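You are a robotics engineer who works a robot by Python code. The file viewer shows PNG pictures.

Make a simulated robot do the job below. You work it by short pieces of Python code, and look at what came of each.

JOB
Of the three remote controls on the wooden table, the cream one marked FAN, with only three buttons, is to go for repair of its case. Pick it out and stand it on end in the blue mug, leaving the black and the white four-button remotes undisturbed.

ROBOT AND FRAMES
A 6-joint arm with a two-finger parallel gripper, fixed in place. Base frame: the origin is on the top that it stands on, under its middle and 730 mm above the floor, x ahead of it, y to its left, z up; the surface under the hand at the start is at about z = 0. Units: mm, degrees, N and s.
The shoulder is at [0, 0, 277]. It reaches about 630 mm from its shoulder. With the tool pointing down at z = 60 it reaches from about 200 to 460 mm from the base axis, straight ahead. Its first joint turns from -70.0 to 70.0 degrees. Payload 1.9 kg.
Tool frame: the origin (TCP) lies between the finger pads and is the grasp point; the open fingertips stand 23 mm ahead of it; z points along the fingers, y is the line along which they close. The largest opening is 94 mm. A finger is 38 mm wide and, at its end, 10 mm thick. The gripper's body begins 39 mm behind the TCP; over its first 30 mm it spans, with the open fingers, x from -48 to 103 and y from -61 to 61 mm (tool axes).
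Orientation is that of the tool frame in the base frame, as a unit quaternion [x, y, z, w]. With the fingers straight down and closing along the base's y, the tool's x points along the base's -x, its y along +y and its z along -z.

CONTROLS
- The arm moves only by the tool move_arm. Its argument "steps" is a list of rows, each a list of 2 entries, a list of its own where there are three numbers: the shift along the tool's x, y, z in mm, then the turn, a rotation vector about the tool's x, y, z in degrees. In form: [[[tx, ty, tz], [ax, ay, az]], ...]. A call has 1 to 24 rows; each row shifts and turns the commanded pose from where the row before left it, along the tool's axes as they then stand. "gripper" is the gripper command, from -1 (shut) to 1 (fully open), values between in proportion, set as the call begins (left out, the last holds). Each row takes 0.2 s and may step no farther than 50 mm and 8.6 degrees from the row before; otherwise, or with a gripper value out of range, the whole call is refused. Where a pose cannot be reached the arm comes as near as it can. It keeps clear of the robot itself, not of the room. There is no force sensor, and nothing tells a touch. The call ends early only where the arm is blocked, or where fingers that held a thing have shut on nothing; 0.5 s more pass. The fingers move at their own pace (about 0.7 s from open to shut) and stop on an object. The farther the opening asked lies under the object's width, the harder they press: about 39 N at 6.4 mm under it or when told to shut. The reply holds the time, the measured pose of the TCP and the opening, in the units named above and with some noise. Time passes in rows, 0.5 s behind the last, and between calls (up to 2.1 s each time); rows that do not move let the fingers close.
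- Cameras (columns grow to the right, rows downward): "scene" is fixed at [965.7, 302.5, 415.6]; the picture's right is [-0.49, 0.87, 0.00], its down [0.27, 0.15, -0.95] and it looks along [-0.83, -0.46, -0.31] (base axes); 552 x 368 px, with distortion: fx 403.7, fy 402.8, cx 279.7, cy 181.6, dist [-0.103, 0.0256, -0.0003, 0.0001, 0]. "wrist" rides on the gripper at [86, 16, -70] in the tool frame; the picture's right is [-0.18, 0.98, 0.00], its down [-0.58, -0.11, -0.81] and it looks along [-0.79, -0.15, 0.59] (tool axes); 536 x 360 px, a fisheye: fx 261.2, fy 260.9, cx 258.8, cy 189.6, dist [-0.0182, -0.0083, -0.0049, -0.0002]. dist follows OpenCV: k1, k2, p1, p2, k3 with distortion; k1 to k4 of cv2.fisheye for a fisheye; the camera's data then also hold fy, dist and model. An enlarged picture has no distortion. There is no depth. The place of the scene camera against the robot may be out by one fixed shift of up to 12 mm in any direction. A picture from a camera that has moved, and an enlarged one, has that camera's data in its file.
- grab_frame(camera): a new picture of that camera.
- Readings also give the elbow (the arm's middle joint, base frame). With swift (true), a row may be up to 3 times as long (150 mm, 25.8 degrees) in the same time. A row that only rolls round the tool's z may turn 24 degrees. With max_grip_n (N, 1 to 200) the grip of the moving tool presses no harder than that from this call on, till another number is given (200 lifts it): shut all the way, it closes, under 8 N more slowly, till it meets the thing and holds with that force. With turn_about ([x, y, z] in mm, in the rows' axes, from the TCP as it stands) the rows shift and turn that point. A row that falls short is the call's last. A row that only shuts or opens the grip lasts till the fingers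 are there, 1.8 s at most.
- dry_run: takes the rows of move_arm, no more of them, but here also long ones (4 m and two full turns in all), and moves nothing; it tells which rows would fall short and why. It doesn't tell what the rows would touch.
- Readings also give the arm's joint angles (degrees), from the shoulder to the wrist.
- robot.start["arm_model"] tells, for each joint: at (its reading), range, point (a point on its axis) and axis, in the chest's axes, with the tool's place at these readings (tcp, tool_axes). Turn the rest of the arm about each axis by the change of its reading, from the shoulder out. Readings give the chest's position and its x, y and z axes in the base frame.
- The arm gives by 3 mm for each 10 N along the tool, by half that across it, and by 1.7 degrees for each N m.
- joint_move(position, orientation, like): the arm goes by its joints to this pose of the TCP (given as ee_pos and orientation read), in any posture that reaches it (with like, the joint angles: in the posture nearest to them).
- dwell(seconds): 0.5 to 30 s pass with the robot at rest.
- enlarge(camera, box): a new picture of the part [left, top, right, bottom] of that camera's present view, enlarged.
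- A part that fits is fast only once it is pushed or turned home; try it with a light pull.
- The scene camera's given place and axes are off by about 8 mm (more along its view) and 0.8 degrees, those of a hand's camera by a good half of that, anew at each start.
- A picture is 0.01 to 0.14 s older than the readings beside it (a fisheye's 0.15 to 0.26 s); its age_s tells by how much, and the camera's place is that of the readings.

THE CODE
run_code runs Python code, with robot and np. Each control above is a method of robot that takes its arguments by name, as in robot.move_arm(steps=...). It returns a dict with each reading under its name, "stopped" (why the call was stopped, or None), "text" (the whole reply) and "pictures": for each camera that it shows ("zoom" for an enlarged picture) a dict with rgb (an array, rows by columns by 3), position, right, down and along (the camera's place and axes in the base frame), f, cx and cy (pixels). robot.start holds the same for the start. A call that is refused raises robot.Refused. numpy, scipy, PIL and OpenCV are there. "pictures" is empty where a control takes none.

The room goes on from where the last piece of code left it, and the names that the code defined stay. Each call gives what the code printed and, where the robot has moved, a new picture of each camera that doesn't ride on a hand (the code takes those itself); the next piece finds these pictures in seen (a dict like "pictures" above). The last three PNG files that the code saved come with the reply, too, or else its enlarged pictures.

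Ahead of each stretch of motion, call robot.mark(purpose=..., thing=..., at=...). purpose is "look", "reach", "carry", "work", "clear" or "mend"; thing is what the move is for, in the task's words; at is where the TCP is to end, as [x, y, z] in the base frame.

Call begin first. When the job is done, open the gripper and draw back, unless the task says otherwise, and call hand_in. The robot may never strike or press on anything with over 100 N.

Request:
begin()

```text
The code runs in /workdir/runs/start0.
clock: 0.0
ee_pos: [191.8, -189.8, 317.8]
orientation: [0.0, 1.0, 0.0, 0.0]
finger_gap: 94.1
joint angles: [44.6, 10.4, 0.0, 98.2, -24.5, 84.7, -69.1]
elbow: [51.3, -46.5, 526.6]
chest position: [-0.3, -1.0, 275.6]
chest axes: [[1.0, -0.0004, 0.0], [0.0004, 1.0, 0.0], [0.0, 0.0, 1.0]]
at 0 s; pictures: scene
```

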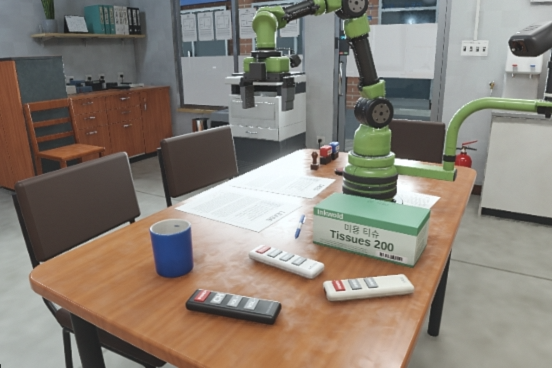

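```python
import json
from PIL import Image
s=robot.start
print({k:v for k,v in s.items() if k not in('pictures',)})
for k,p in s['pictures'].items(): print(k,{a:b for a,b in p.items() if a!='rgb'})
z1=robot.enlarge(camera='scene',box=[310,250,430,330]);print(z1['text'])
z2=robot.enlarge(camera='scene',box=[130,200,250,290])
z3=robot.enlarge(camera='scene',box=[170,225,340,340])
for i,z in enumerate((z1,z2,z3)):
    p=z['pictures']['zoom'];print({a:b for a,b in p.items() if a!='rgb'},p['rgb'].shape)
    Image.fromarray(p['rgb']).save(f'z{i}.png')
```

```text
{'stopped': None, 'text': 'clock: 0.0\nee_pos: [191.8, -189.8, 317.8]\norientation: [0.0, 1.0, 0.0, 0.0]\nfinger_gap: 94.1\njoint angles: [44.6, 10.4, 0.0, 98.2, -24.5, 84.7, -69.1]\nelbow: [51.3, -46.5, 526.6]\nchest position: [-0.3, -1.0, 275.6]\nchest axes: [[1.0, -0.0004, 0.0], [0.0004, 1.0, 0.0], [0.0, 0.0, 1.0]]', 'clock': 0.0, 'ee_pos': [191.8, -189.8, 317.8], 'orientation': [0.0, 1.0, 0.0, 0.0], 'finger_gap': 94.1, 'joint angles': [44.6, 10.4, 0.0, 98.2, -24.5, 84.7, -69.1], 'elbow': [51.3, -46.5, 526.6], 'chest position': [-0.3, -1.0, 275.6], 'chest axes': [[1.0, -0.0004, 0.0], [0.0004, 1.0, 0.0], [0.0, 0.0, 1.0]], 'arm_model': {'at': [44.6, 10.4, 0.0, 98.18, -24.54, 84.73, -69.07], 'range': [[-68.0, 68.0], [-84.0, 118.0], [0.0, 0.0], [2.0, 147.0], [-164.0, 164.0], [-164.0, 164.0], [-172.0, 172.0]], 'point': [[0.0, 0.0, -107.0], [0.0, 0.0, 0.0], [9.9, -9.8, 76.0], [50.2, -49.5, 249.0], [99.4, -98.0, 251.4], [192.3, -189.6, 207.6], [192.3, -189.7, 147.6]], 'axis': [[0.0, 0.0, -1.0], [0.7022, 0.712, 0.0], [0.0, 0.0, 0.0], [0.7022, 0.712, 0.0], [0.6749, -0.6656, -0.3187], [0.8091, 0.3084, -0.5003], [0.0, -0.0005, -1.0]], 'slides': [False, False, False, False, False, False, False], 'tcp': [192.3, -189.7, 40.6],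 'tool_axes': [[-1.0, 0.0009, 0.0], [0.0009, 1.0, -0.0005], [0.0, -0.0005, -1.0]]}}
scene {'position': array([965.7, 302.5, 415.6]), 'right': array([-0.4875,  0.8731,  0.    ]), 'down': array([ 0.2722,  0.152 , -0.9502]), 'along': array([-0.8296, -0.4632, -0.3118]), 'f': 403.7, 'cx': 279.7, 'cy': 181.6, 'fy': 402.8, 'dist': array([-1.03e-01,  2.56e-02, -3.00e-04,  1.00e-04,  0.00e+00]), 'model': 'radial', 'age_s': 0.094}
wrist {'position': array([ 104.7, -172.9,  386.7]), 'right': array([ 0.1853,  0.9827, -0.0014]), 'down': array([ 0.5805, -0.1083,  0.8071]), 'along': array([ 0.7929, -0.1503, -0.5905]), 'f': 261.2, 'cx': 258.8, 'cy': 189.6, 'fy': 260.9, 'dist': array([-0.0182, -0.0083, -0.0049, -0.0002]), 'model': 'fisheye', 'age_s': 0.167}
4.42 times; it has an f, cx and cy of its own
{'position': array([965.7, 302.5, 415.6]), 'right': array([-0.4875,  0.8731,  0.    ]), 'down': array([ 0.2722,  0.152 , -0.9502]), 'along': array([-0.8296, -0.4632, -0.3118]), 'f': 1784.5, 'cx': -133.1, 'cy': -304.3, 'age_s': 0.094} (372, 552, 3)
{'position': array([965.7, 302.5, 415.6]), 'right': array([-0.4875,  0.8731,  0.    ]), 'down': array([ 0.2722,  0.152 , -0.9502]), 'along': array([-0.8296, -0.4632, -0.3118]), 'f': 1621.9, 'cx': 643.1, 'cy': -74.2, 'age_s': 0.094} (372, 552, 3)
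{'position': array([965.7, 302.5, 415.6]), 'right': array([-0.4875,  0.8731,  0.    ]), 'down': array([ 0.2722,  0.152 , -0.9502]), 'along': array([-0.8296, -0.4632, -0.3118]), 'f': 1262.7, 'cx': 355.5, 'cy': -136.4, 'age_s': 0.094} (372, 552, 3)
at 0 s; pictures: z0.png, z1.png, z2.png
```

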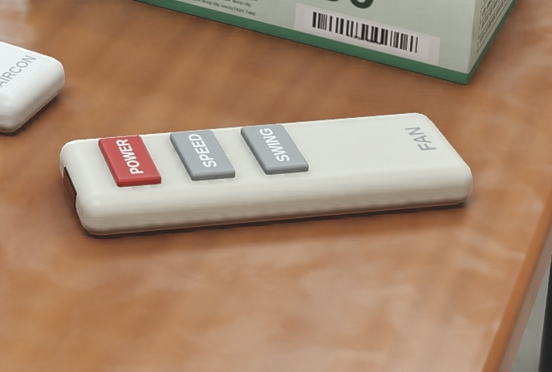

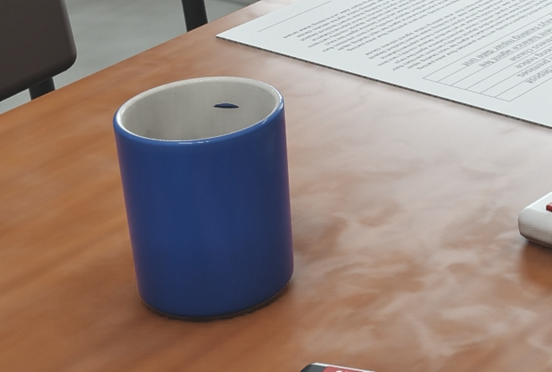

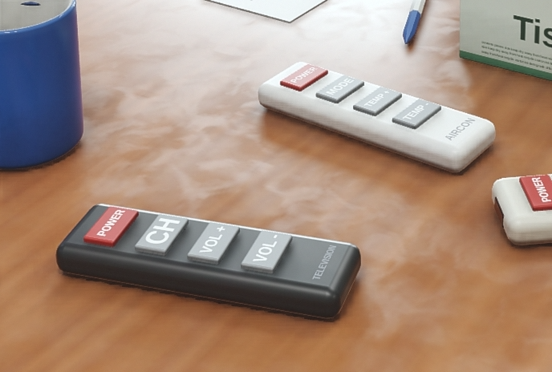

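```python
import cv2
from scipy.spatial.transform import Rotation as Rot
def ray(p,u,v):
    pt=np.array([[[u,v]]],float)
    K=np.array([[p['f'],0,p['cx']],[0,p.get('fy',p['f']),p['cy']],[0,0,1]])
    if 'dist' in p and p.get('model')=='fisheye': x,y=cv2.fisheye.undistortPoints(pt,K,np.array(p['dist'],float))[0,0]
    elif 'dist' in p: x,y=cv2.undistortPoints(pt,K,np.array(p['dist'],float))[0,0]
    else: x,y=(u-p['cx'])/p['f'],(v-p['cy'])/p['f']
    d=x*np.array(p['right'])+y*np.array(p['down'])+np.array(p['along'])
    return np.array(p['position'],float),d/np.linalg.norm(d)
def hit(p,u,v,z=0):
    o,d=ray(p,u,v);return o+d*(z-o[2])/d[2]
def proj(p,P):
    P=np.atleast_2d(P)-np.array(p['position']);c=np.stack([P@p['right'],P@p['down'],P@p['along']],1)
    K=np.array([[p['f'],0,p['cx']],[0,p.get('fy',p['f']),p['cy']],[0,0,1]])
    if p.get('model')=='fisheye': return cv2.fisheye.projectPoints(c[:,None],np.zeros(3),np.zeros(3),K,np.array(p['dist'],float))[0][:,0]
    return cv2.projectPoints(c,np.zeros(3),np.zeros(3),K,np.array(p.get('dist',np.zeros(5)),float))[0][:,0]
np.set_printoptions(precision=1,suppress=True)
Z1,Z2,Z3=[z['pictures']['zoom'] for z in(z1,z2,z3)]
for n,uv,z in [('bl',(88,236),0),('br',(470,204),0),('tl top',(62,143),18),('tr top',(425,112),18),('near l top',(84,205),18),('near r top',(470,172),18),('pow',(130,160),20),('swing',(276,147),20)]:
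    print(n,hit(Z1,*uv,z))
for n,uv,z in [('mug near bottom',(215,320),0),('l',(139,292),0),('r',(294,275),0)]:print(n,hit(Z2,*uv,z))
for h in (80,90,100,110):
    print(h,[hit(Z2,*uv,h) for uv in [(114,121),(284,100),(203,145),(196,77)]])
w=robot.grab_frame(camera='wrist');W0=w['pictures']['wrist']
Image.fromarray(W0['rgb']).resize((1072,720),Image.BICUBIC).save('w.png')
S0=robot.grab_frame(camera='scene')['pictures']['scene']
Image.fromarray(S0['rgb']).resize((1104,736),Image.BICUBIC).save('s.png')
```

```text
bl [405.8  88.3   0. ]
br [311.5 213.4   0. ]
tl top [376.7  64.2  18. ]
tr top [281.1 187.2  18. ]
near l top [412.4  88.6  18. ]
near r top [317.6 212.8  18. ]
pow [377.9  93.8  20. ]
swing [340.5 141.6  20. ]
mug near bottom [ 479.6 -200.4    0. ]
l [ 478.8 -250.4    0. ]
r [ 429.6 -195.2    0. ]
80 [array([ 463.4, -272.2,   80. ]), array([ 404.2, -216.6,   80. ]), array([ 462.1, -215.6,   80. ]), array([ 404.2, -275.6,   80. ])]
90 [array([ 478.4, -255. ,   90. ]), array([ 420.9, -201.2,   90. ]), array([ 477.2, -200.1,   90. ]), array([ 421. , -258.4,   90. ])]
100 [array([ 493.4, -237.9,  100. ]), array([ 437.7, -185.7,  100. ]), array([ 492.2, -184.7,  100. ]), array([ 437.7, -241.2,  100. ])]
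110 [array([ 508.3, -220.8,  110. ]), array([ 454.4, -170.2,  110. ]), array([ 507.2, -169.3,  110. ]), array([ 454.4, -223.9,  110. ])]
at 0 s; pictures: w.png, s.png
```

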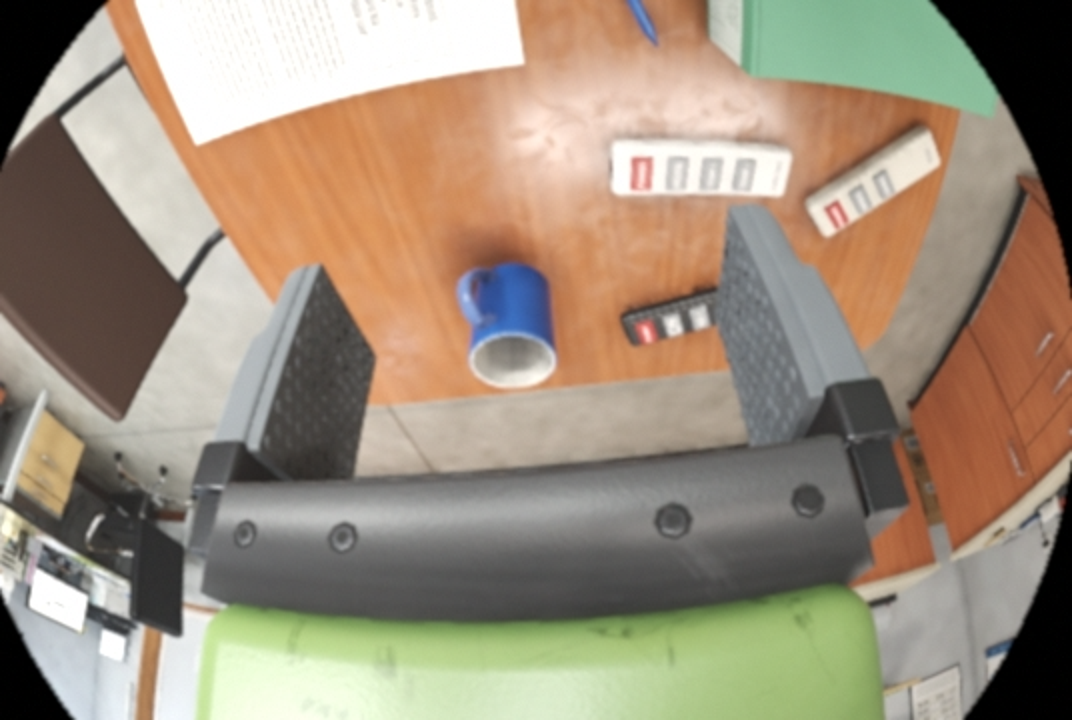

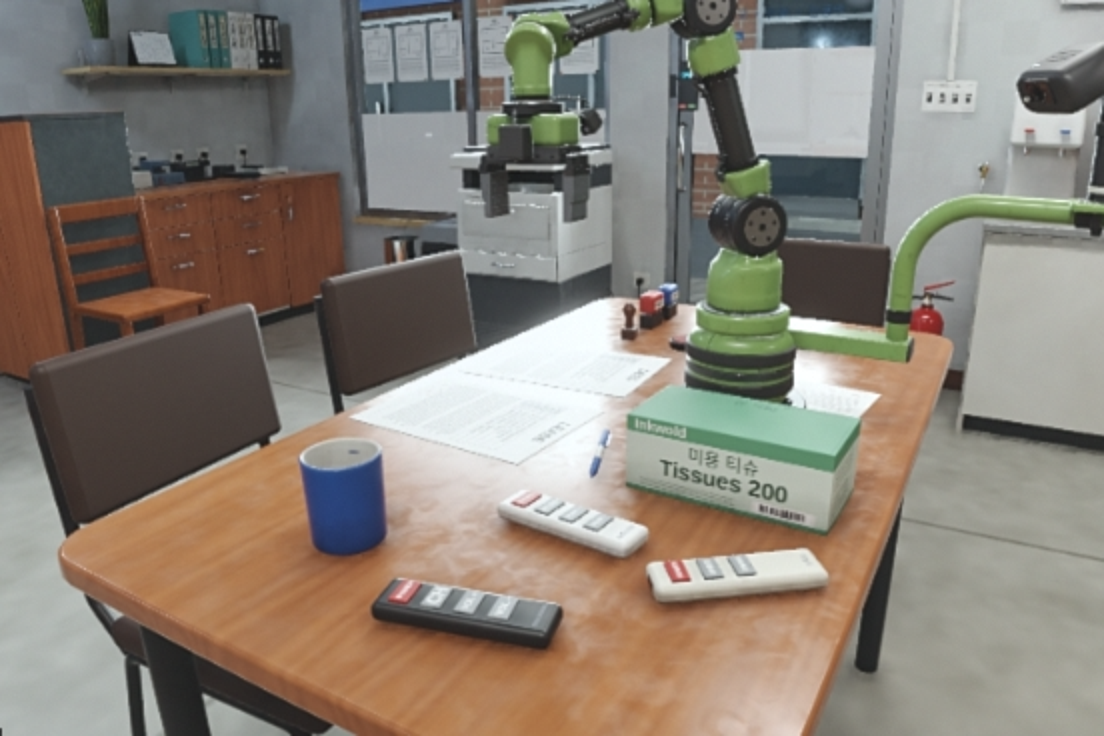

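```python
def zoom(cam,box,name):
    p=robot.enlarge(camera=cam,box=box)['pictures']['zoom']
    Image.fromarray(p['rgb']).resize((p['rgb'].shape[1]*2,p['rgb'].shape[0]*2),Image.BICUBIC).save(name);print({a:b for a,b in p.items() if a!='rgb'},p['rgb'].shape);return p
WA=zoom('wrist',[345,0,505,125],'a.png')
WB=zoom('wrist',[205,122,305,202],'b.png')
SB=zoom('scene',[295,180,445,280],'c.png')
```

```text
{'position': array([ 104.7, -172.9,  386.7]), 'right': array([ 0.2,  1. , -0. ]), 'down': array([ 0.6, -0.1,  0.8]), 'along': array([ 0.8, -0.2, -0.6]), 'f': 285.0, 'cx': -75.4, 'cy': 611.1, 'age_s': 0.167} (536, 536, 3)
{'position': array([ 104.7, -172.9,  386.7]), 'right': array([ 0.2,  1. , -0. ]), 'down': array([ 0.6, -0.1,  0.8]), 'along': array([ 0.8, -0.2, -0.6]), 'f': 1346.8, 'cx': 288.6, 'cy': 416.8, 'age_s': 0.167} (536, 536, 3)
{'position': array([965.7, 302.5, 415.6]), 'right': array([-0.5,  0.9,  0. ]), 'down': array([ 0.3,  0.2, -1. ]), 'along': array([-0.8, -0.5, -0.3]), 'f': 1447.8, 'cx': -55.0, 'cy': 7.8, 'age_s': 0.094} (372, 552, 3)
at 0 s; pictures: a.png, b.png, c.png
```

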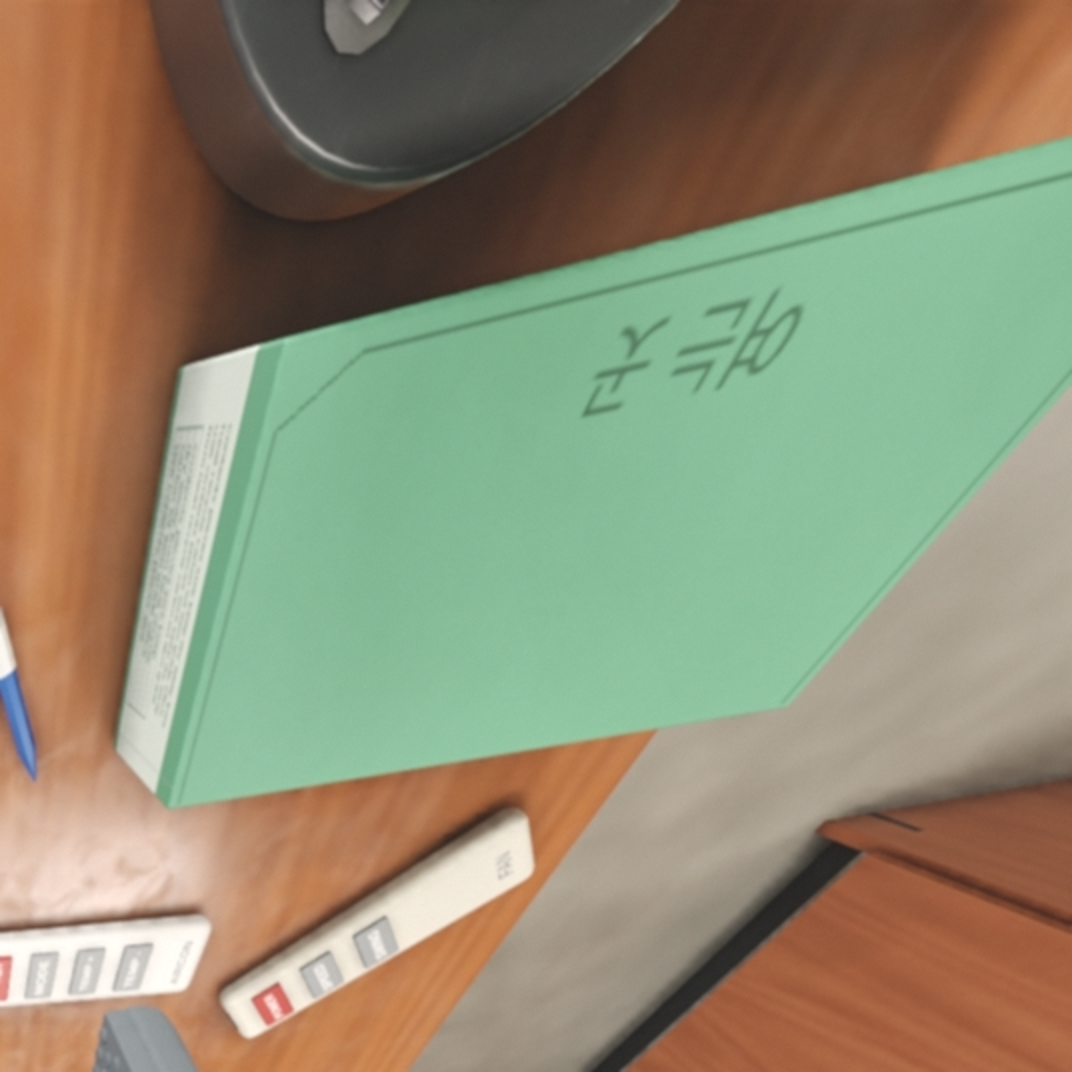

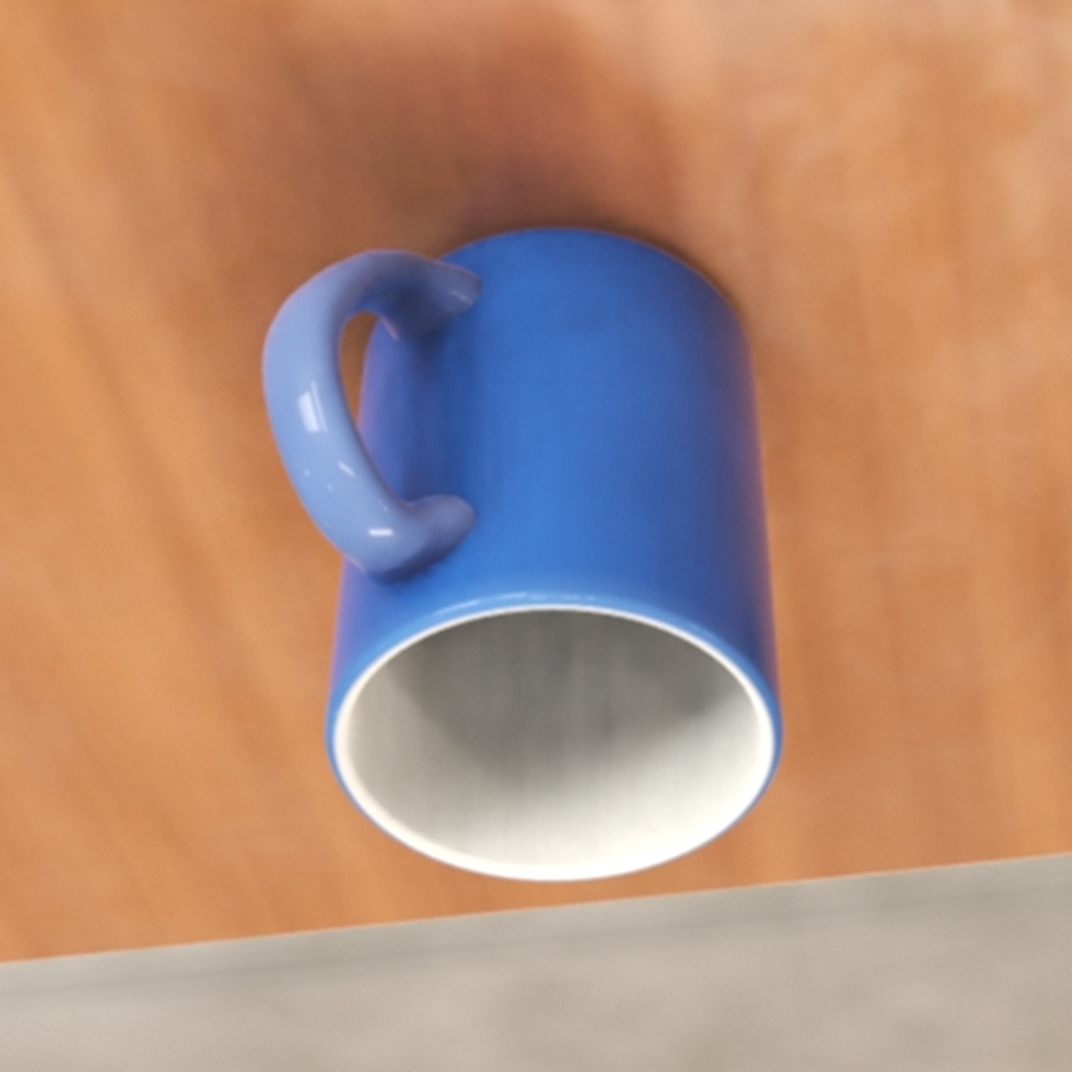

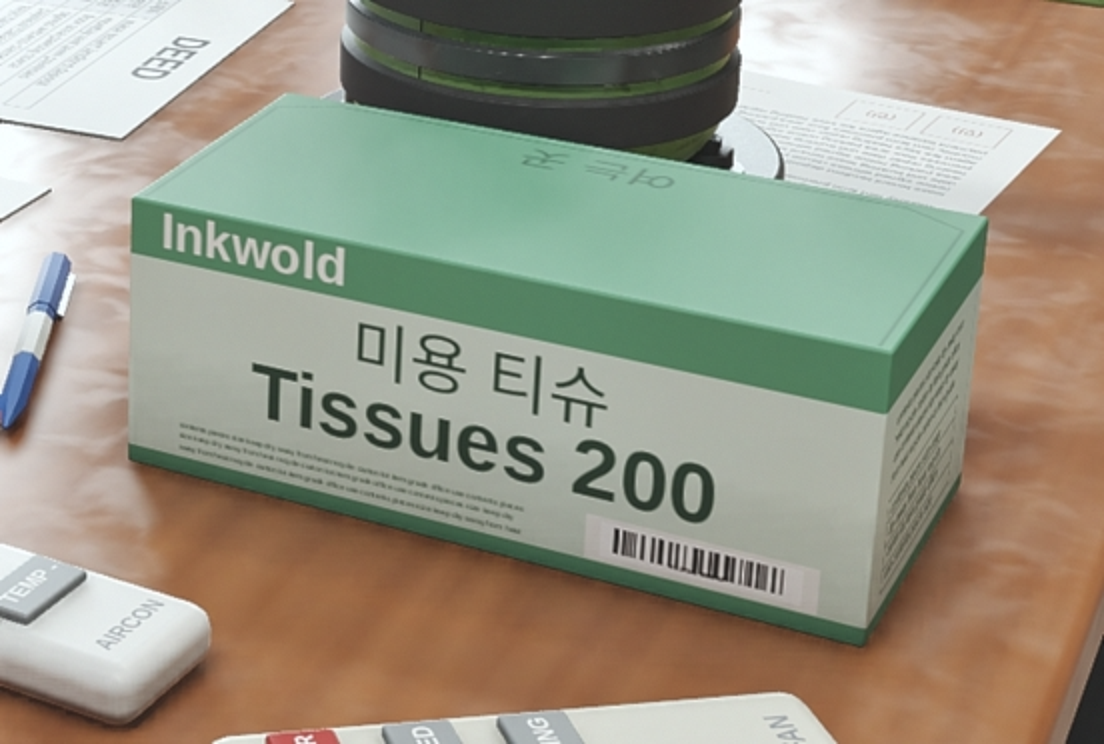

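```python
def tri(*obs):
    A=np.zeros((3,3));b=np.zeros(3);rs=[]
    for p,u,v in obs:
        o,d=ray(p,u,v);M=np.eye(3)-np.outer(d,d);A+=M;b+=M@o;rs.append((o,M))
    X=np.linalg.solve(A,b);return X,[round(float(np.linalg.norm(M@(X-o))),1) for o,M in rs]
h=lambda u,v:((u+.5)/2-.5,(v+.5)/2-.5)
pairs={'pow':((Z1,130,160),(WA,*h(273,1004))),'speed':((Z1,203,153),(WA,*h(321,975))),'swing':((Z1,275,147),(WA,*h(376,942))),'fan':((Z1,421,139),(WA,*h(504,866))),
'box top FL':((SB,*h(133,197)),(WA,*h(174,807))),'box top FR':((SB,*h(893,353)),(WA,*h(787,705))),'box top BL':((SB,*h(286,93)),(WA,*h(281,338))),'box bot FL':((SB,*h(129,459)),(WA,*h(117,748))),
'pen tip':((SB,*h(4,430)),(WA,*h(35,779))),'temp-':((Z3,417,112),(WA,*h(133,966))),'temp+':((Z3,378,99),(WA,*h(86,970))),'mode':((Z3,340,87),(WA,*h(41,975)))}
for k,o in pairs.items(): print(k,*tri(*o))
print('box bottoms',[hit(SB,*h(*uv)) for uv in[(129,459),(862,646),(960,486)]])
print('fan corners wrist',[hit(WA,*h(*uv),16) for uv in[(216,994),(245,1042),(537,873),(524,806)]])
print('white corners wrist',[hit(WA,*h(*uv),16) for uv in[(214,914),(186,991)]])
for hh in(85,90,95,100):
    print(hh,[hit(WB,*h(*uv),hh) for uv in[(326,740),(783,740),(555,594),(555,883)]])
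print(hit(WB,*h(558,227),3))
```

```text
pow [388.5  87.9  22. ] [9.4, 9.4]
speed [370.9 111.7  22.1] [9.6, 9.6]
swing [353.  136.   21.9] [9.0, 9.0]
fan [317.8 186.   20.8] [8.3, 8.3]
box top FL [221.  -40.2  88.1] [9.8, 9.8]
box top FR [231.9 188.4  89.2] [7.3, 7.3]
box top BL [105.2 -37.4  83.9] [10.8, 10.8]
box bot FL [221.3 -40.3   0.4] [11.0, 11.0]
pen tip [225.6 -82.7   3.2] [11.7, 11.7]
temp- [339.  -15.3  21.2] [10.4, 10.4]
temp+ [335.3 -45.6  21.2] [11.1, 11.1]
mode [332.7 -75.3  21.6] [11.2, 11.2]
box bottoms [array([212.8, -32.1,   0. ]), array([217.1, 192.5,   0. ]), array([104.6, 199. ,   0. ])]
fan corners wrist [array([379.7,  39.6,  16. ]), array([427.3,  74.5,  16. ]), array([329.8, 202.5,  16. ]), array([289. , 169.3,  16. ])]
white corners wrist [array([319.9,  20.4,  16. ]), array([373.3,  18. ,  16. ])]
85 [array([ 473.1, -289.2,   85. ]), array([ 488.3, -207.8,   85. ]), array([ 441.5, -240.7,   85. ]), array([ 524.8, -257. ,   85. ])]
90 [array([ 467. , -287.2,   90. ]), array([ 481.9, -207.2,   90. ]), array([ 436. , -239.6,   90. ]), array([ 517.9, -255.6,   90. ])]
95 [array([ 460.9, -285.3,   95. ]), array([ 475.6, -206.7,   95. ]), array([ 430.4, -238.5,   95. ]), array([ 510.9, -254.2,   95. ])]
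100 [array([ 454.8, -283.4,  100. ]), array([ 469.2, -206.1,  100. ]), array([ 424.8, -237.4,  100. ]), array([ 503.9, -252.8,  100. ])]
[ 432.9 -239.     3. ]
at 0 s; pictures: none, as the robot has not moved
```

```python
SG=zoom('scene',[215,40,325,120],'a.png')
SBase=zoom('scene',[300,85,450,210],'b.png')
WF=zoom('wrist',[100,80,440,260],'c.png')
T0=np.array([191.8,-189.8,317.8]);R0=Rot.from_quat([0,1,0,0]).as_matrix()
for sx in(-19,19):
  for sy in(-57,-47,47,57):
    P=T0+R0@np.array([sx,sy,23]);print(sx,sy,proj(SG,P)*2+.5,proj(WF,P)*2+.5)
print(proj(SBase,np.array([[0,0,0],[0,0,100],[0,0,169.],[0,0,276]]))*2+.5)
```

```text
{'position': array([965.7, 302.5, 415.6]), 'right': array([-0.5,  0.9,  0. ]), 'down': array([ 0.3,  0.2, -1. ]), 'along': array([-0.8, -0.5, -0.3]), 'f': 1827.9, 'cx': 320.6, 'cy': 652.3, 'age_s': 0.094} (372, 552, 3)
{'position': array([965.7, 302.5, 415.6]), 'right': array([-0.5,  0.9,  0. ]), 'down': array([ 0.3,  0.2, -1. ]), 'along': array([-0.8, -0.5, -0.3]), 'f': 1172.7, 'cx': -7.0, 'cy': 287.8, 'age_s': 0.094} (372, 552, 3)
{'position': array([ 104.7, -172.9,  386.7]), 'right': array([ 0.2,  1. , -0. ]), 'down': array([ 0.6, -0.1,  0.8]), 'along': array([ 0.8, -0.2, -0.6]), 'f': 316.6, 'cx': 242.2, 'cy': 302.7, 'age_s': 0.167} (536, 536, 3)
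-19 -57 [[197.5 611.7]] [[261.1 586.5]]
-19 -47 [[230.2 614.2]] [[300.9 581.7]]
-19 47 [[554.4 639.7]] [[718.4 531. ]]
-19 57 [[590.8 642.6]] [[768.1 524.9]]
19 -57 [[283.6 594.9]] [[167.3 464.6]]
19 -47 [[315.6 597.3]] [[216. 457.]]
19 47 [[632.6 621. ]] [[743.3 374.6]]
19 57 [[668.1 623.7]] [[807.9 364.5]]
[[439.1 764.6]
 [452.7 555.9]
 [462.6 404.4]
 [478.7 156.5]]
at 0 s; pictures: a.png, b.png, c.png
```

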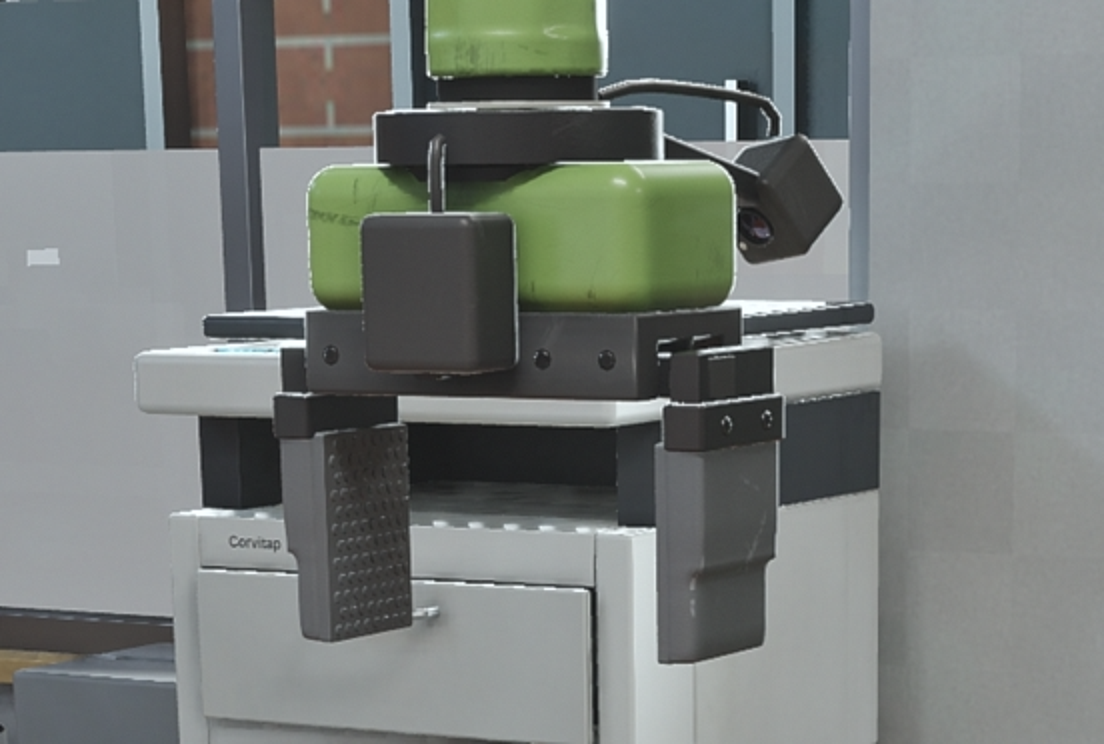

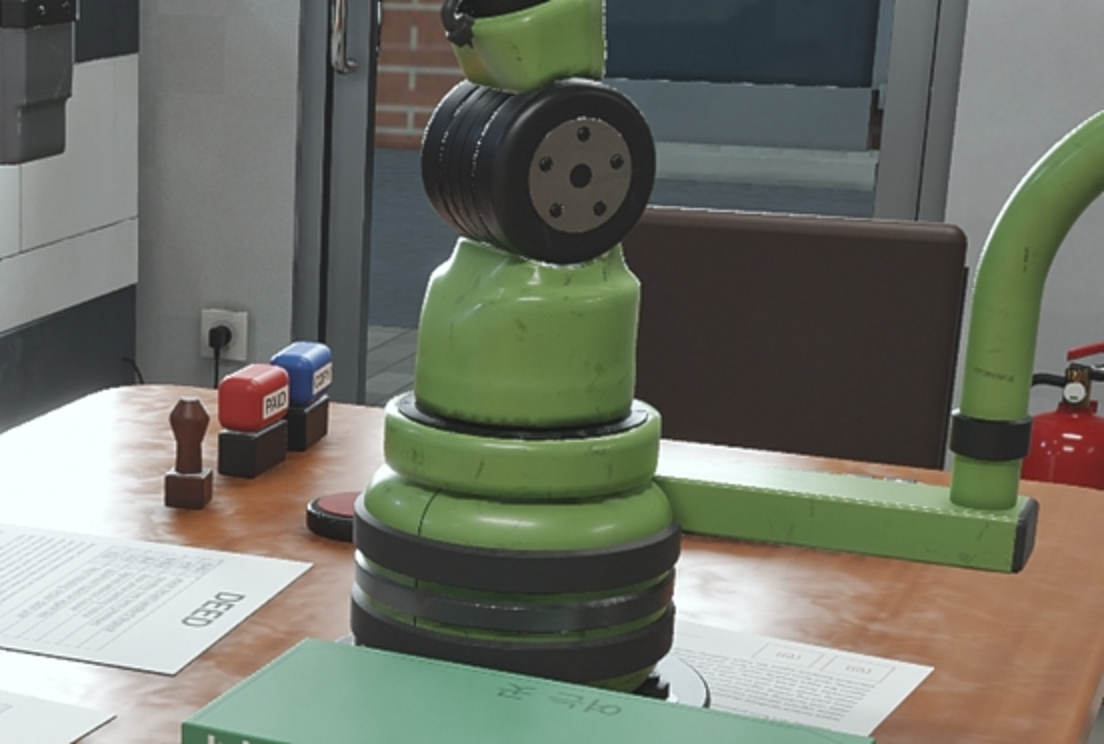

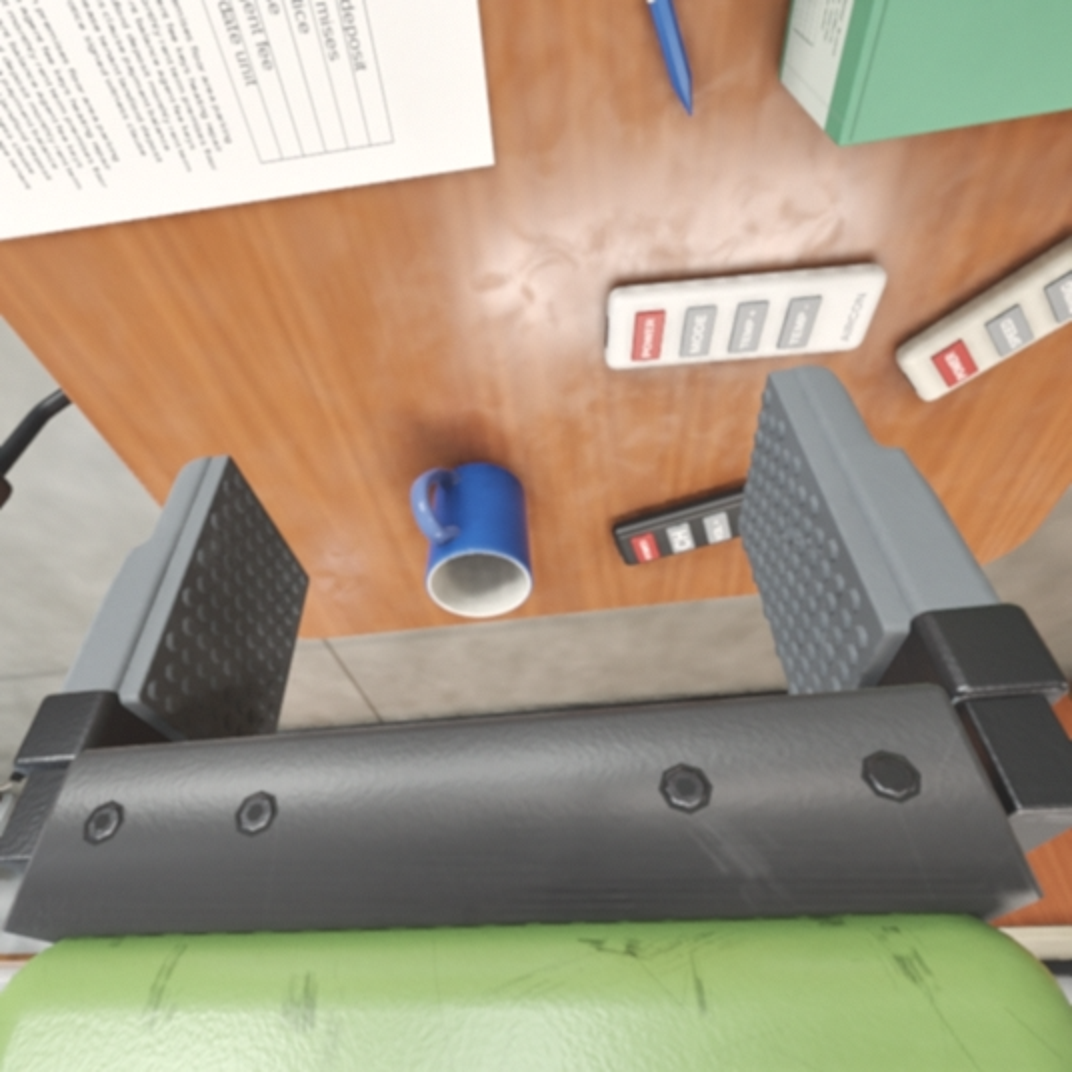

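```python
from scipy.optimize import least_squares
for p in (Z1,Z2,Z3,SB,SG,SBase,S0): p['cam']='s'
for p in (WA,WB,WF,W0): p['cam']='w';p['Rt']=R0
def corr(p,x):
    q=dict(p)
    if p['cam']=='s': dt=x[0:3];dR=Rot.from_rotvec(np.radians(x[3:6])).as_matrix()
    else: dt=p['Rt']@x[6:9];dR=Rot.from_rotvec(p['Rt']@np.radians(x[9:12])).as_matrix()
    q['position']=np.array(p['position'])+dt
    for k in('right','down','along'):q[k]=dR@np.array(p[k])
    return q
def pj(p,P):
    P=np.atleast_2d(P)-p['position'];zc=P@p['along']
    return np.stack([P@p['right']/zc*p['f']+p['cx'],P@p['down']/zc*p['f']+p['cy']],1)
tp=lambda *v:T0+R0@np.array(v,float)
known=[(SG,h(331,641),tp(-19,-47,23),2),(SG,h(412,625),tp(19,-47,23),2),(SG,h(659,663),tp(-19,47,23),2),
(WF,h(229,456),tp(19,-47,23),2.5),(WF,h(309,578),tp(-19,-47,23),2.5),(WF,h(768,372),tp(19,47,23),2.5),(WF,h(738,525),tp(-19,47,23),2.5),
(SBase,h(539,165),np.array([0,-.5,276.]),2.5),(SBase,h(523,412),np.array([0,-.5,169.]),2.5)]
pairs['wpow']=((Z3,304,76),(WF,*h(648,335)))
pairs['bpow']=((Z3,112,224),(WF,*h(644,547)))
pairs['bch']=((Z3,161,232),(WF,*h(681,537)))
pairs['bvol']=((Z3,213,241),(WF,*h(719,527)))
zk={'box bot FL':0}
def bundle(verbose=True):
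    names=list(pairs);X0=np.concatenate([np.zeros(12)]+[tri(*pairs[n])[0] for n in names])
    def res(x):
        r=[x[0:3]/10,x[3:6]/0.7,x[6:9]/3,x[9:12]/0.4]
        for p,uv,P,s in known:r.append((pj(corr(p,x),P)[0]-uv)/s)
        for i,n in enumerate(names):
            P=x[12+3*i:15+3*i]
            for p,u,v in pairs[n]:
                q=corr(p,x);s=max(1.0,0.6*p['f']/((P-q['position'])@q['along']))
                r.append((pj(q,P)[0]-(u,v))/s)
            if n in zk:r.append([(P[2]-zk[n])/1.5])
        return np.concatenate(r)
    o=least_squares(res,X0);x=o.x
    pts={n:x[12+3*i:15+3*i] for i,n in enumerate(names)}
    if verbose:
        print(np.round(x[:12],2).tolist(),o.cost,np.abs(o.fun).max())
        for n in names:print(n,pts[n])
    return x[:12],pts
X,pts=bundle()
c=lambda p:corr(p,X)
print('box bottoms',[hit(c(SB),*h(*uv)) for uv in[(129,459),(862,646),(960,486)]])
print('fan corners wrist',[hit(c(WA),*h(*uv),14) for uv in[(216,994),(245,1042),(537,873),(524,806)]])
print('fan scene',[hit(c(Z1),*uv,z) for uv,z in[((58,143),17),((82,205),17),((473,172),17),((427,111),17),((88,236),0),((470,204),0)]])
print('white corners wrist',[hit(c(WA),*h(*uv),14) for uv in[(214,914),(186,991)]])
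for hh in(90,95,100):
    a=np.array([hit(c(WB),*h(*uv),hh) for uv in[(326,740),(783,740),(555,594),(555,883)]]);b=np.array([hit(c(Z2),*uv,hh) for uv in [(114,121),(284,100),(203,145),(196,77)]])
    print(hh,a.mean(0),np.linalg.norm(a[0]-a[1]),np.linalg.norm(a[2]-a[3]),b.mean(0),np.linalg.norm(b[0]-b[1]))
```

```text
[11.87, -4.92, -0.1, -0.91, -0.05, 0.79, -0.75, -3.06, 0.4, 0.09, 0.06, 0.09] 9.747364563704012 1.3960691856436427
pow [391.2  73.9  21.7]
speed [373.2  97.5  22. ]
swing [354.9 121.3  21.8]
fan [319.1 170.7  20.8]
box top FL [224.2 -55.5  90.8]
box top FR [232.6 171.5  90.5]
box top BL [110.5 -53.6  89.4]
box bot FL [225.4 -55.7   2.1]
pen tip [230.6 -97.7   5.1]
temp- [343.2 -29.6  21.7]
temp+ [340.2 -59.6  21.7]
mode [338.2 -89.3  21.9]
wpow [ 335.7 -118.9   21.6]
bpow [ 532.8 -118.    22.2]
bch [526.5 -89.   22.9]
bvol [520.  -59.4  23.1]
box bottoms [array([221.1, -57.9,   0. ]), array([228.8, 170.4,   0. ]), array([116.3, 175.4,   0. ])]
fan corners wrist [array([381.1,  36.1,  14. ]), array([428.7,  70.9,  14. ]), array([331.1, 199.2,  14. ]), array([290.3, 166.2,  14. ])]
fan scene [array([386.7,  40.7,  17. ]), array([422.5,  66.9,  17. ]), array([327.4, 193.2,  17. ]), array([289.8, 166.4,  17. ]), array([417.1,  67.5,   0. ]), array([323.6, 192.7,   0. ])]
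white corners wrist [array([321.1,  17. ,  14. ]), array([374.7,  14.5,  14. ])]
90 [ 475.1 -251.3   90. ] 81.18223706089164 83.18270903336513 [ 456.  -259.5   90. ] 80.74524078080552
95 [ 468.9 -250.1   95. ] 79.81230970134516 81.77902427335374 [ 464.  -250.9   95. ] 79.50492835946596
100 [ 462.7 -248.8  100. ] 78.44238234179865 80.37533951334235 [ 472.1 -242.4  100. ] 78.26461593812657
at 0 s; pictures: none, as the robot has not moved
```

```python
am=robot.start['arm_model'];CH=np.array([-0.3,-1.0,276.5])
q0=np.array(am['at']);AX=np.array(am['axis']);PT=np.array(am['point']);RG=np.array(am['range']);idx=[0,1,3,4,5,6]
def fk(q,all=False):
    R=np.eye(3);t=np.zeros(3);P=[]
    for i in range(7):
        P.append(R@PT[i]+t+CH)
        if i==2:continue
        Ri=Rot.from_rotvec(AX[i]/np.linalg.norm(AX[i])*np.radians(q[i]-q0[i])).as_matrix()
        t=t+R@(PT[i]-Ri@PT[i]);R=R@Ri
    T=R@np.array(am['tcp'])+t+CH;Rt=R@np.array(am['tool_axes']).T
    return (T,Rt,P) if all else (T,Rt)
def ik(T,R,qs):
    def f(v):
        q=np.zeros(7);q[idx]=v;t,r=fk(q);return np.r_[t-T,200*Rot.from_matrix(r@R.T).as_rotvec()]
    o=least_squares(f,np.clip(np.array(qs)[idx],RG[idx,0]+.01,RG[idx,1]-.01),bounds=(RG[idx,0],RG[idx,1]));q=np.zeros(7);q[idx]=o.x;return q,np.linalg.norm(o.fun)
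def ori(yaw,pitch):  # pitch: + swings the fingers outward along yaw direction
    return (Rot.from_euler('z',yaw,degrees=True)*Rot.from_euler('y',-pitch,degrees=True)).as_matrix()@R0
MUG=np.array([467,-249.5,0])
for th in(15,20,25,30):
  for yp in(-53,-40,-28):
    Tg=np.array([388,76,30.]);q,e=ik(Tg,ori(-53,-th),q0);print('th',th,'yp',yp,'grasp',q,round(e,1))
    hv=np.array([np.cos(np.radians(yp)),np.sin(np.radians(yp)),0])
    A=Tg+[0,0,110];B=MUG-20*hv+[0,0,255];mx=0;q,e=ik(A,ori(-53,-th),q);me=e
    for s_ in np.linspace(0,1,15)[1:]:
        qn,e=ik(A+(B-A)*s_,ori(-53+(yp+53)*s_,-th+90*s_),q);mx=max(mx,np.abs(qn-q).max());q=qn;me=max(me,e)
    print('   above',q,round(me,1),round(mx,1))
    for z in(225,195,165,138):q,e=ik(np.r_[B[:2],z],ori(yp,90-th),q)
    print('   in',q,round(e,1),fk(q,True)[2][5])
```

```text
th 15 yp -53 grasp [-5.9 75.7  0.  59.1 -1.3 63.4 31.3] 0.0
   above [  16.2   49.8    0.    85.2 -135.3   50.2  128.5] 0.0 13.7
   in [  16.2   69.5    0.    80.2 -149.3   61.   141.1] 0.0 [ 357.8 -104.8  181.3]
th 15 yp -40 grasp [-5.9 75.7  0.  59.1 -1.3 63.4 31.3] 0.0
   above [  21.9   46.5    0.    92.8 -161.7   43.5  149.3] 0.0 20.3
   in [  19.9   67.     0.    85.  -164.    56.3  149.4] 14.6 [ 341.2 -124.6  187.6]
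th 15 yp -28 grasp [-5.9 75.7  0.  59.1 -1.3 63.4 31.3] 0.0
   above [  23.5   45.1    0.    89.9 -164.    32.2  151.9] 30.2 30.4
   in [  21.1   65.4    0.    82.5 -164.    45.5  149.1] 48.0 [ 347.3 -134.8  203.3]
th 20 yp -53 grasp [-4.3 78.4  0.  53.7 -0.4 71.1 26.1] 0.0
   above [  16.6   48.5    0.    83.2 -125.3   43.8  122.1] 0.0 14.0
   in [  16.6   67.4    0.    80.1 -143.3   53.7  139.5] 0.0 [ 360.4 -108.3  195.1]
th 20 yp -40 grasp [-4.3 78.4  0.  53.7 -0.4 71.1 26.1] 0.0
   above [  22.1   45.2    0.    90.8 -153.4   34.6  145.7] 0.0 22.2
   in [  21.1   64.9    0.    86.2 -164.    49.8  151.8] 7.2 [ 338.  -131.7  198.3]
th 20 yp -28 grasp [-4.3 78.4  0.  53.7 -0.4 71.1 26.1] 0.0
   above [  24.7   44.1    0.    89.1 -164.    25.   154.2] 22.0 36.5
   in [  22.3   63.6    0.    83.2 -164.    39.   150.8] 39.8 [ 344.7 -142.3  213.4]
th 25 yp -53 grasp [-2.7 81.7  0.  47.2 -0.4 79.7 21.5] 0.0
   above [  17.1   47.7    0.    80.6 -112.9   38.4  112.6] 0.0 14.2
   in [  17.1   65.7    0.    79.3 -136.1   46.4  136.2] 0.0 [ 363.8 -112.7  208.6]
th 25 yp -40 grasp [-2.7 81.7  0.  47.2 -0.4 79.7 21.5] 0.0
   above [  22.4   44.3    0.    88.  -141.1   26.1  137.7] 0.0 24.8
   in [  22.4   63.1    0.    86.7 -164.    42.9  154.2] 0.0 [ 335.7 -139.4  208.6]
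th 25 yp -28 grasp [-2.7 81.7  0.  47.2 -0.4 79.7 21.5] 0.0
   above [  25.9   43.4    0.    87.6 -164.    17.4  156.9] 14.1 46.5
   in [  23.5   62.1    0.    83.2 -164.    32.2  152.6] 31.6 [ 342.9 -150.2  222.8]
th 30 yp -53 grasp [-1.4 85.9  0.  39.  -1.5 89.5 17.2] 0.0
   above [ 17.7  47.3   0.   77.3 -97.7  34.9  99.1] 0.0 14.4
   in [  17.7   64.3    0.    77.7 -126.7   39.5  130.3] 0.0 [ 367.8 -118.1  221.5]
th 30 yp -40 grasp [-1.4 85.9  0.  39.  -1.5 89.5 17.2] 0.0
   above [  22.7   43.9    0.    84.5 -120.2   19.1  120.4] 0.0 28.4
   in [  22.7   61.7    0.    85.  -156.9   33.9  151.8] 0.0 [ 340.8 -143.8  221.5]
th 30 yp -28 grasp [-1.4 85.9  0.  39.  -1.5 89.5 17.2] 0.0
   above [  27.    43.     0.    85.5 -164.     9.3  160. ] 6.8 63.3
   in [  24.7   61.     0.    82.7 -164.    25.2  154.7] 23.5 [ 341.9 -158.2  231.6]
at 0 s; pictures: none, as the robot has not moved
```

```python
cmdT=T0.copy();cmdR=R0.copy()
def rows_for(poses):
    T,R=cmdT,cmdR;rows=[]
    for Tn,Rn in poses:
        rows.append([(R.T@(Tn-T)).round(3).tolist(),np.degrees(Rot.from_matrix(R.T@Rn).as_rotvec()).round(3).tolist()]);T,R=Tn,Rn
    return rows
def ease(n):
    v=np.minimum(1,np.minimum(np.arange(1,n+1),np.arange(n,0,-1))/3);return np.cumsum(v)/v.sum()
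def line(T,R,n):
    rv=Rot.from_matrix(cmdR.T@R).as_rotvec()
    return [(cmdT+(T-cmdT)*s,cmdR@Rot.from_rotvec(rv*s).as_matrix()) for s in ease(n)]
def go(poses,**kw):
    global cmdT,cmdR,last
    last=robot.move_arm(steps=rows_for(poses),**kw);cmdT,cmdR=poses[-1]
    print(last['text'],'\nstopped',last['stopped'],'cmd',cmdT,'rot err',np.degrees(Rot.from_matrix(Rot.from_quat(last['orientation']).as_matrix()@cmdR.T).as_rotvec()));return last
Rg=ori(-53,-20);Tg=np.array([387.8,76.4,31.]);Tpre=Tg-80*Rg[:,2]
P=line(Tpre,Rg,11);rows=rows_for(P);print(np.linalg.norm(np.array(rows),axis=2).max(0))
d=robot.dry_run(steps=rows);print(d['text'])
```

```text
[43.   6.3]
every row is in reach
at 0 s; pictures: scene
```

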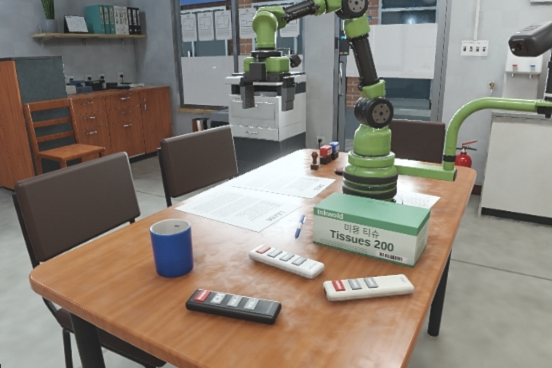

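```python
robot.mark(purpose='reach',thing='cream remote marked FAN',at=Tg.tolist())
go(P,gripper=0.5)
def wzoom(box,name):
    p=zoom('wrist',box,name);p['cam']='w';p['Rt']=Rot.from_quat(last['orientation']).as_matrix();return p
def szoom(box,name):
    p=zoom('scene',box,name);p['cam']='s';return p
W1=robot.grab_frame(camera='wrist')['pictures']['wrist'];Image.fromarray(W1['rgb']).resize((1072,720),Image.BICUBIC).save('w.png')
T1=np.array(last['ee_pos']);R1=Rot.from_quat(last['orientation']).as_matrix()
WC=wzoom([150,0,370,170],'a.png')
SC=szoom([275,170,425,310],'b.png')
```

```text
clock: 2.8
ee_pos: [406.0, 54.1, 105.9]
orientation: [0.438, 0.882, 0.076, -0.156]
finger_gap: 71.1
joint angles: [-1.1, 71.1, 0.0, 47.3, -9.5, 88.7, 21.5]
elbow: [250.8, 5.9, 337.6]
joints allow a turn about the tool's z of: [150.0, -190.0]
chest position: [-0.3, -1.0, 275.6]
chest axes: [[1.0, 0.0, 0.0], [0.0, 1.0, 0.0], [0.0, 0.0, 1.0]] 
stopped None cmd [404.3  54.5 106.2] rot err [-0.1  0.1  0.2]
{'position': array([383.5, 107.6, 199.8]), 'right': array([ 0.9,  0.5, -0.1]), 'down': array([ 0.4, -0.7,  0.6]), 'along': array([ 0.2, -0.5, -0.8]), 'f': 462.9, 'cx': 264.2, 'cy': 516.9, 'age_s': 0.158} (536, 536, 3)
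{'position': array([965.7, 302.5, 415.6]), 'right': array([-0.5,  0.9,  0. ]), 'down': array([ 0.3,  0.2, -1. ]), 'along': array([-0.8, -0.5, -0.3]), 'f': 1046.9, 'cx': 89.2, 'cy': 30.4, 'age_s': 0.085} (372, 552, 3)
at 3 s; pictures: scene, w.png, a.png, b.png
```

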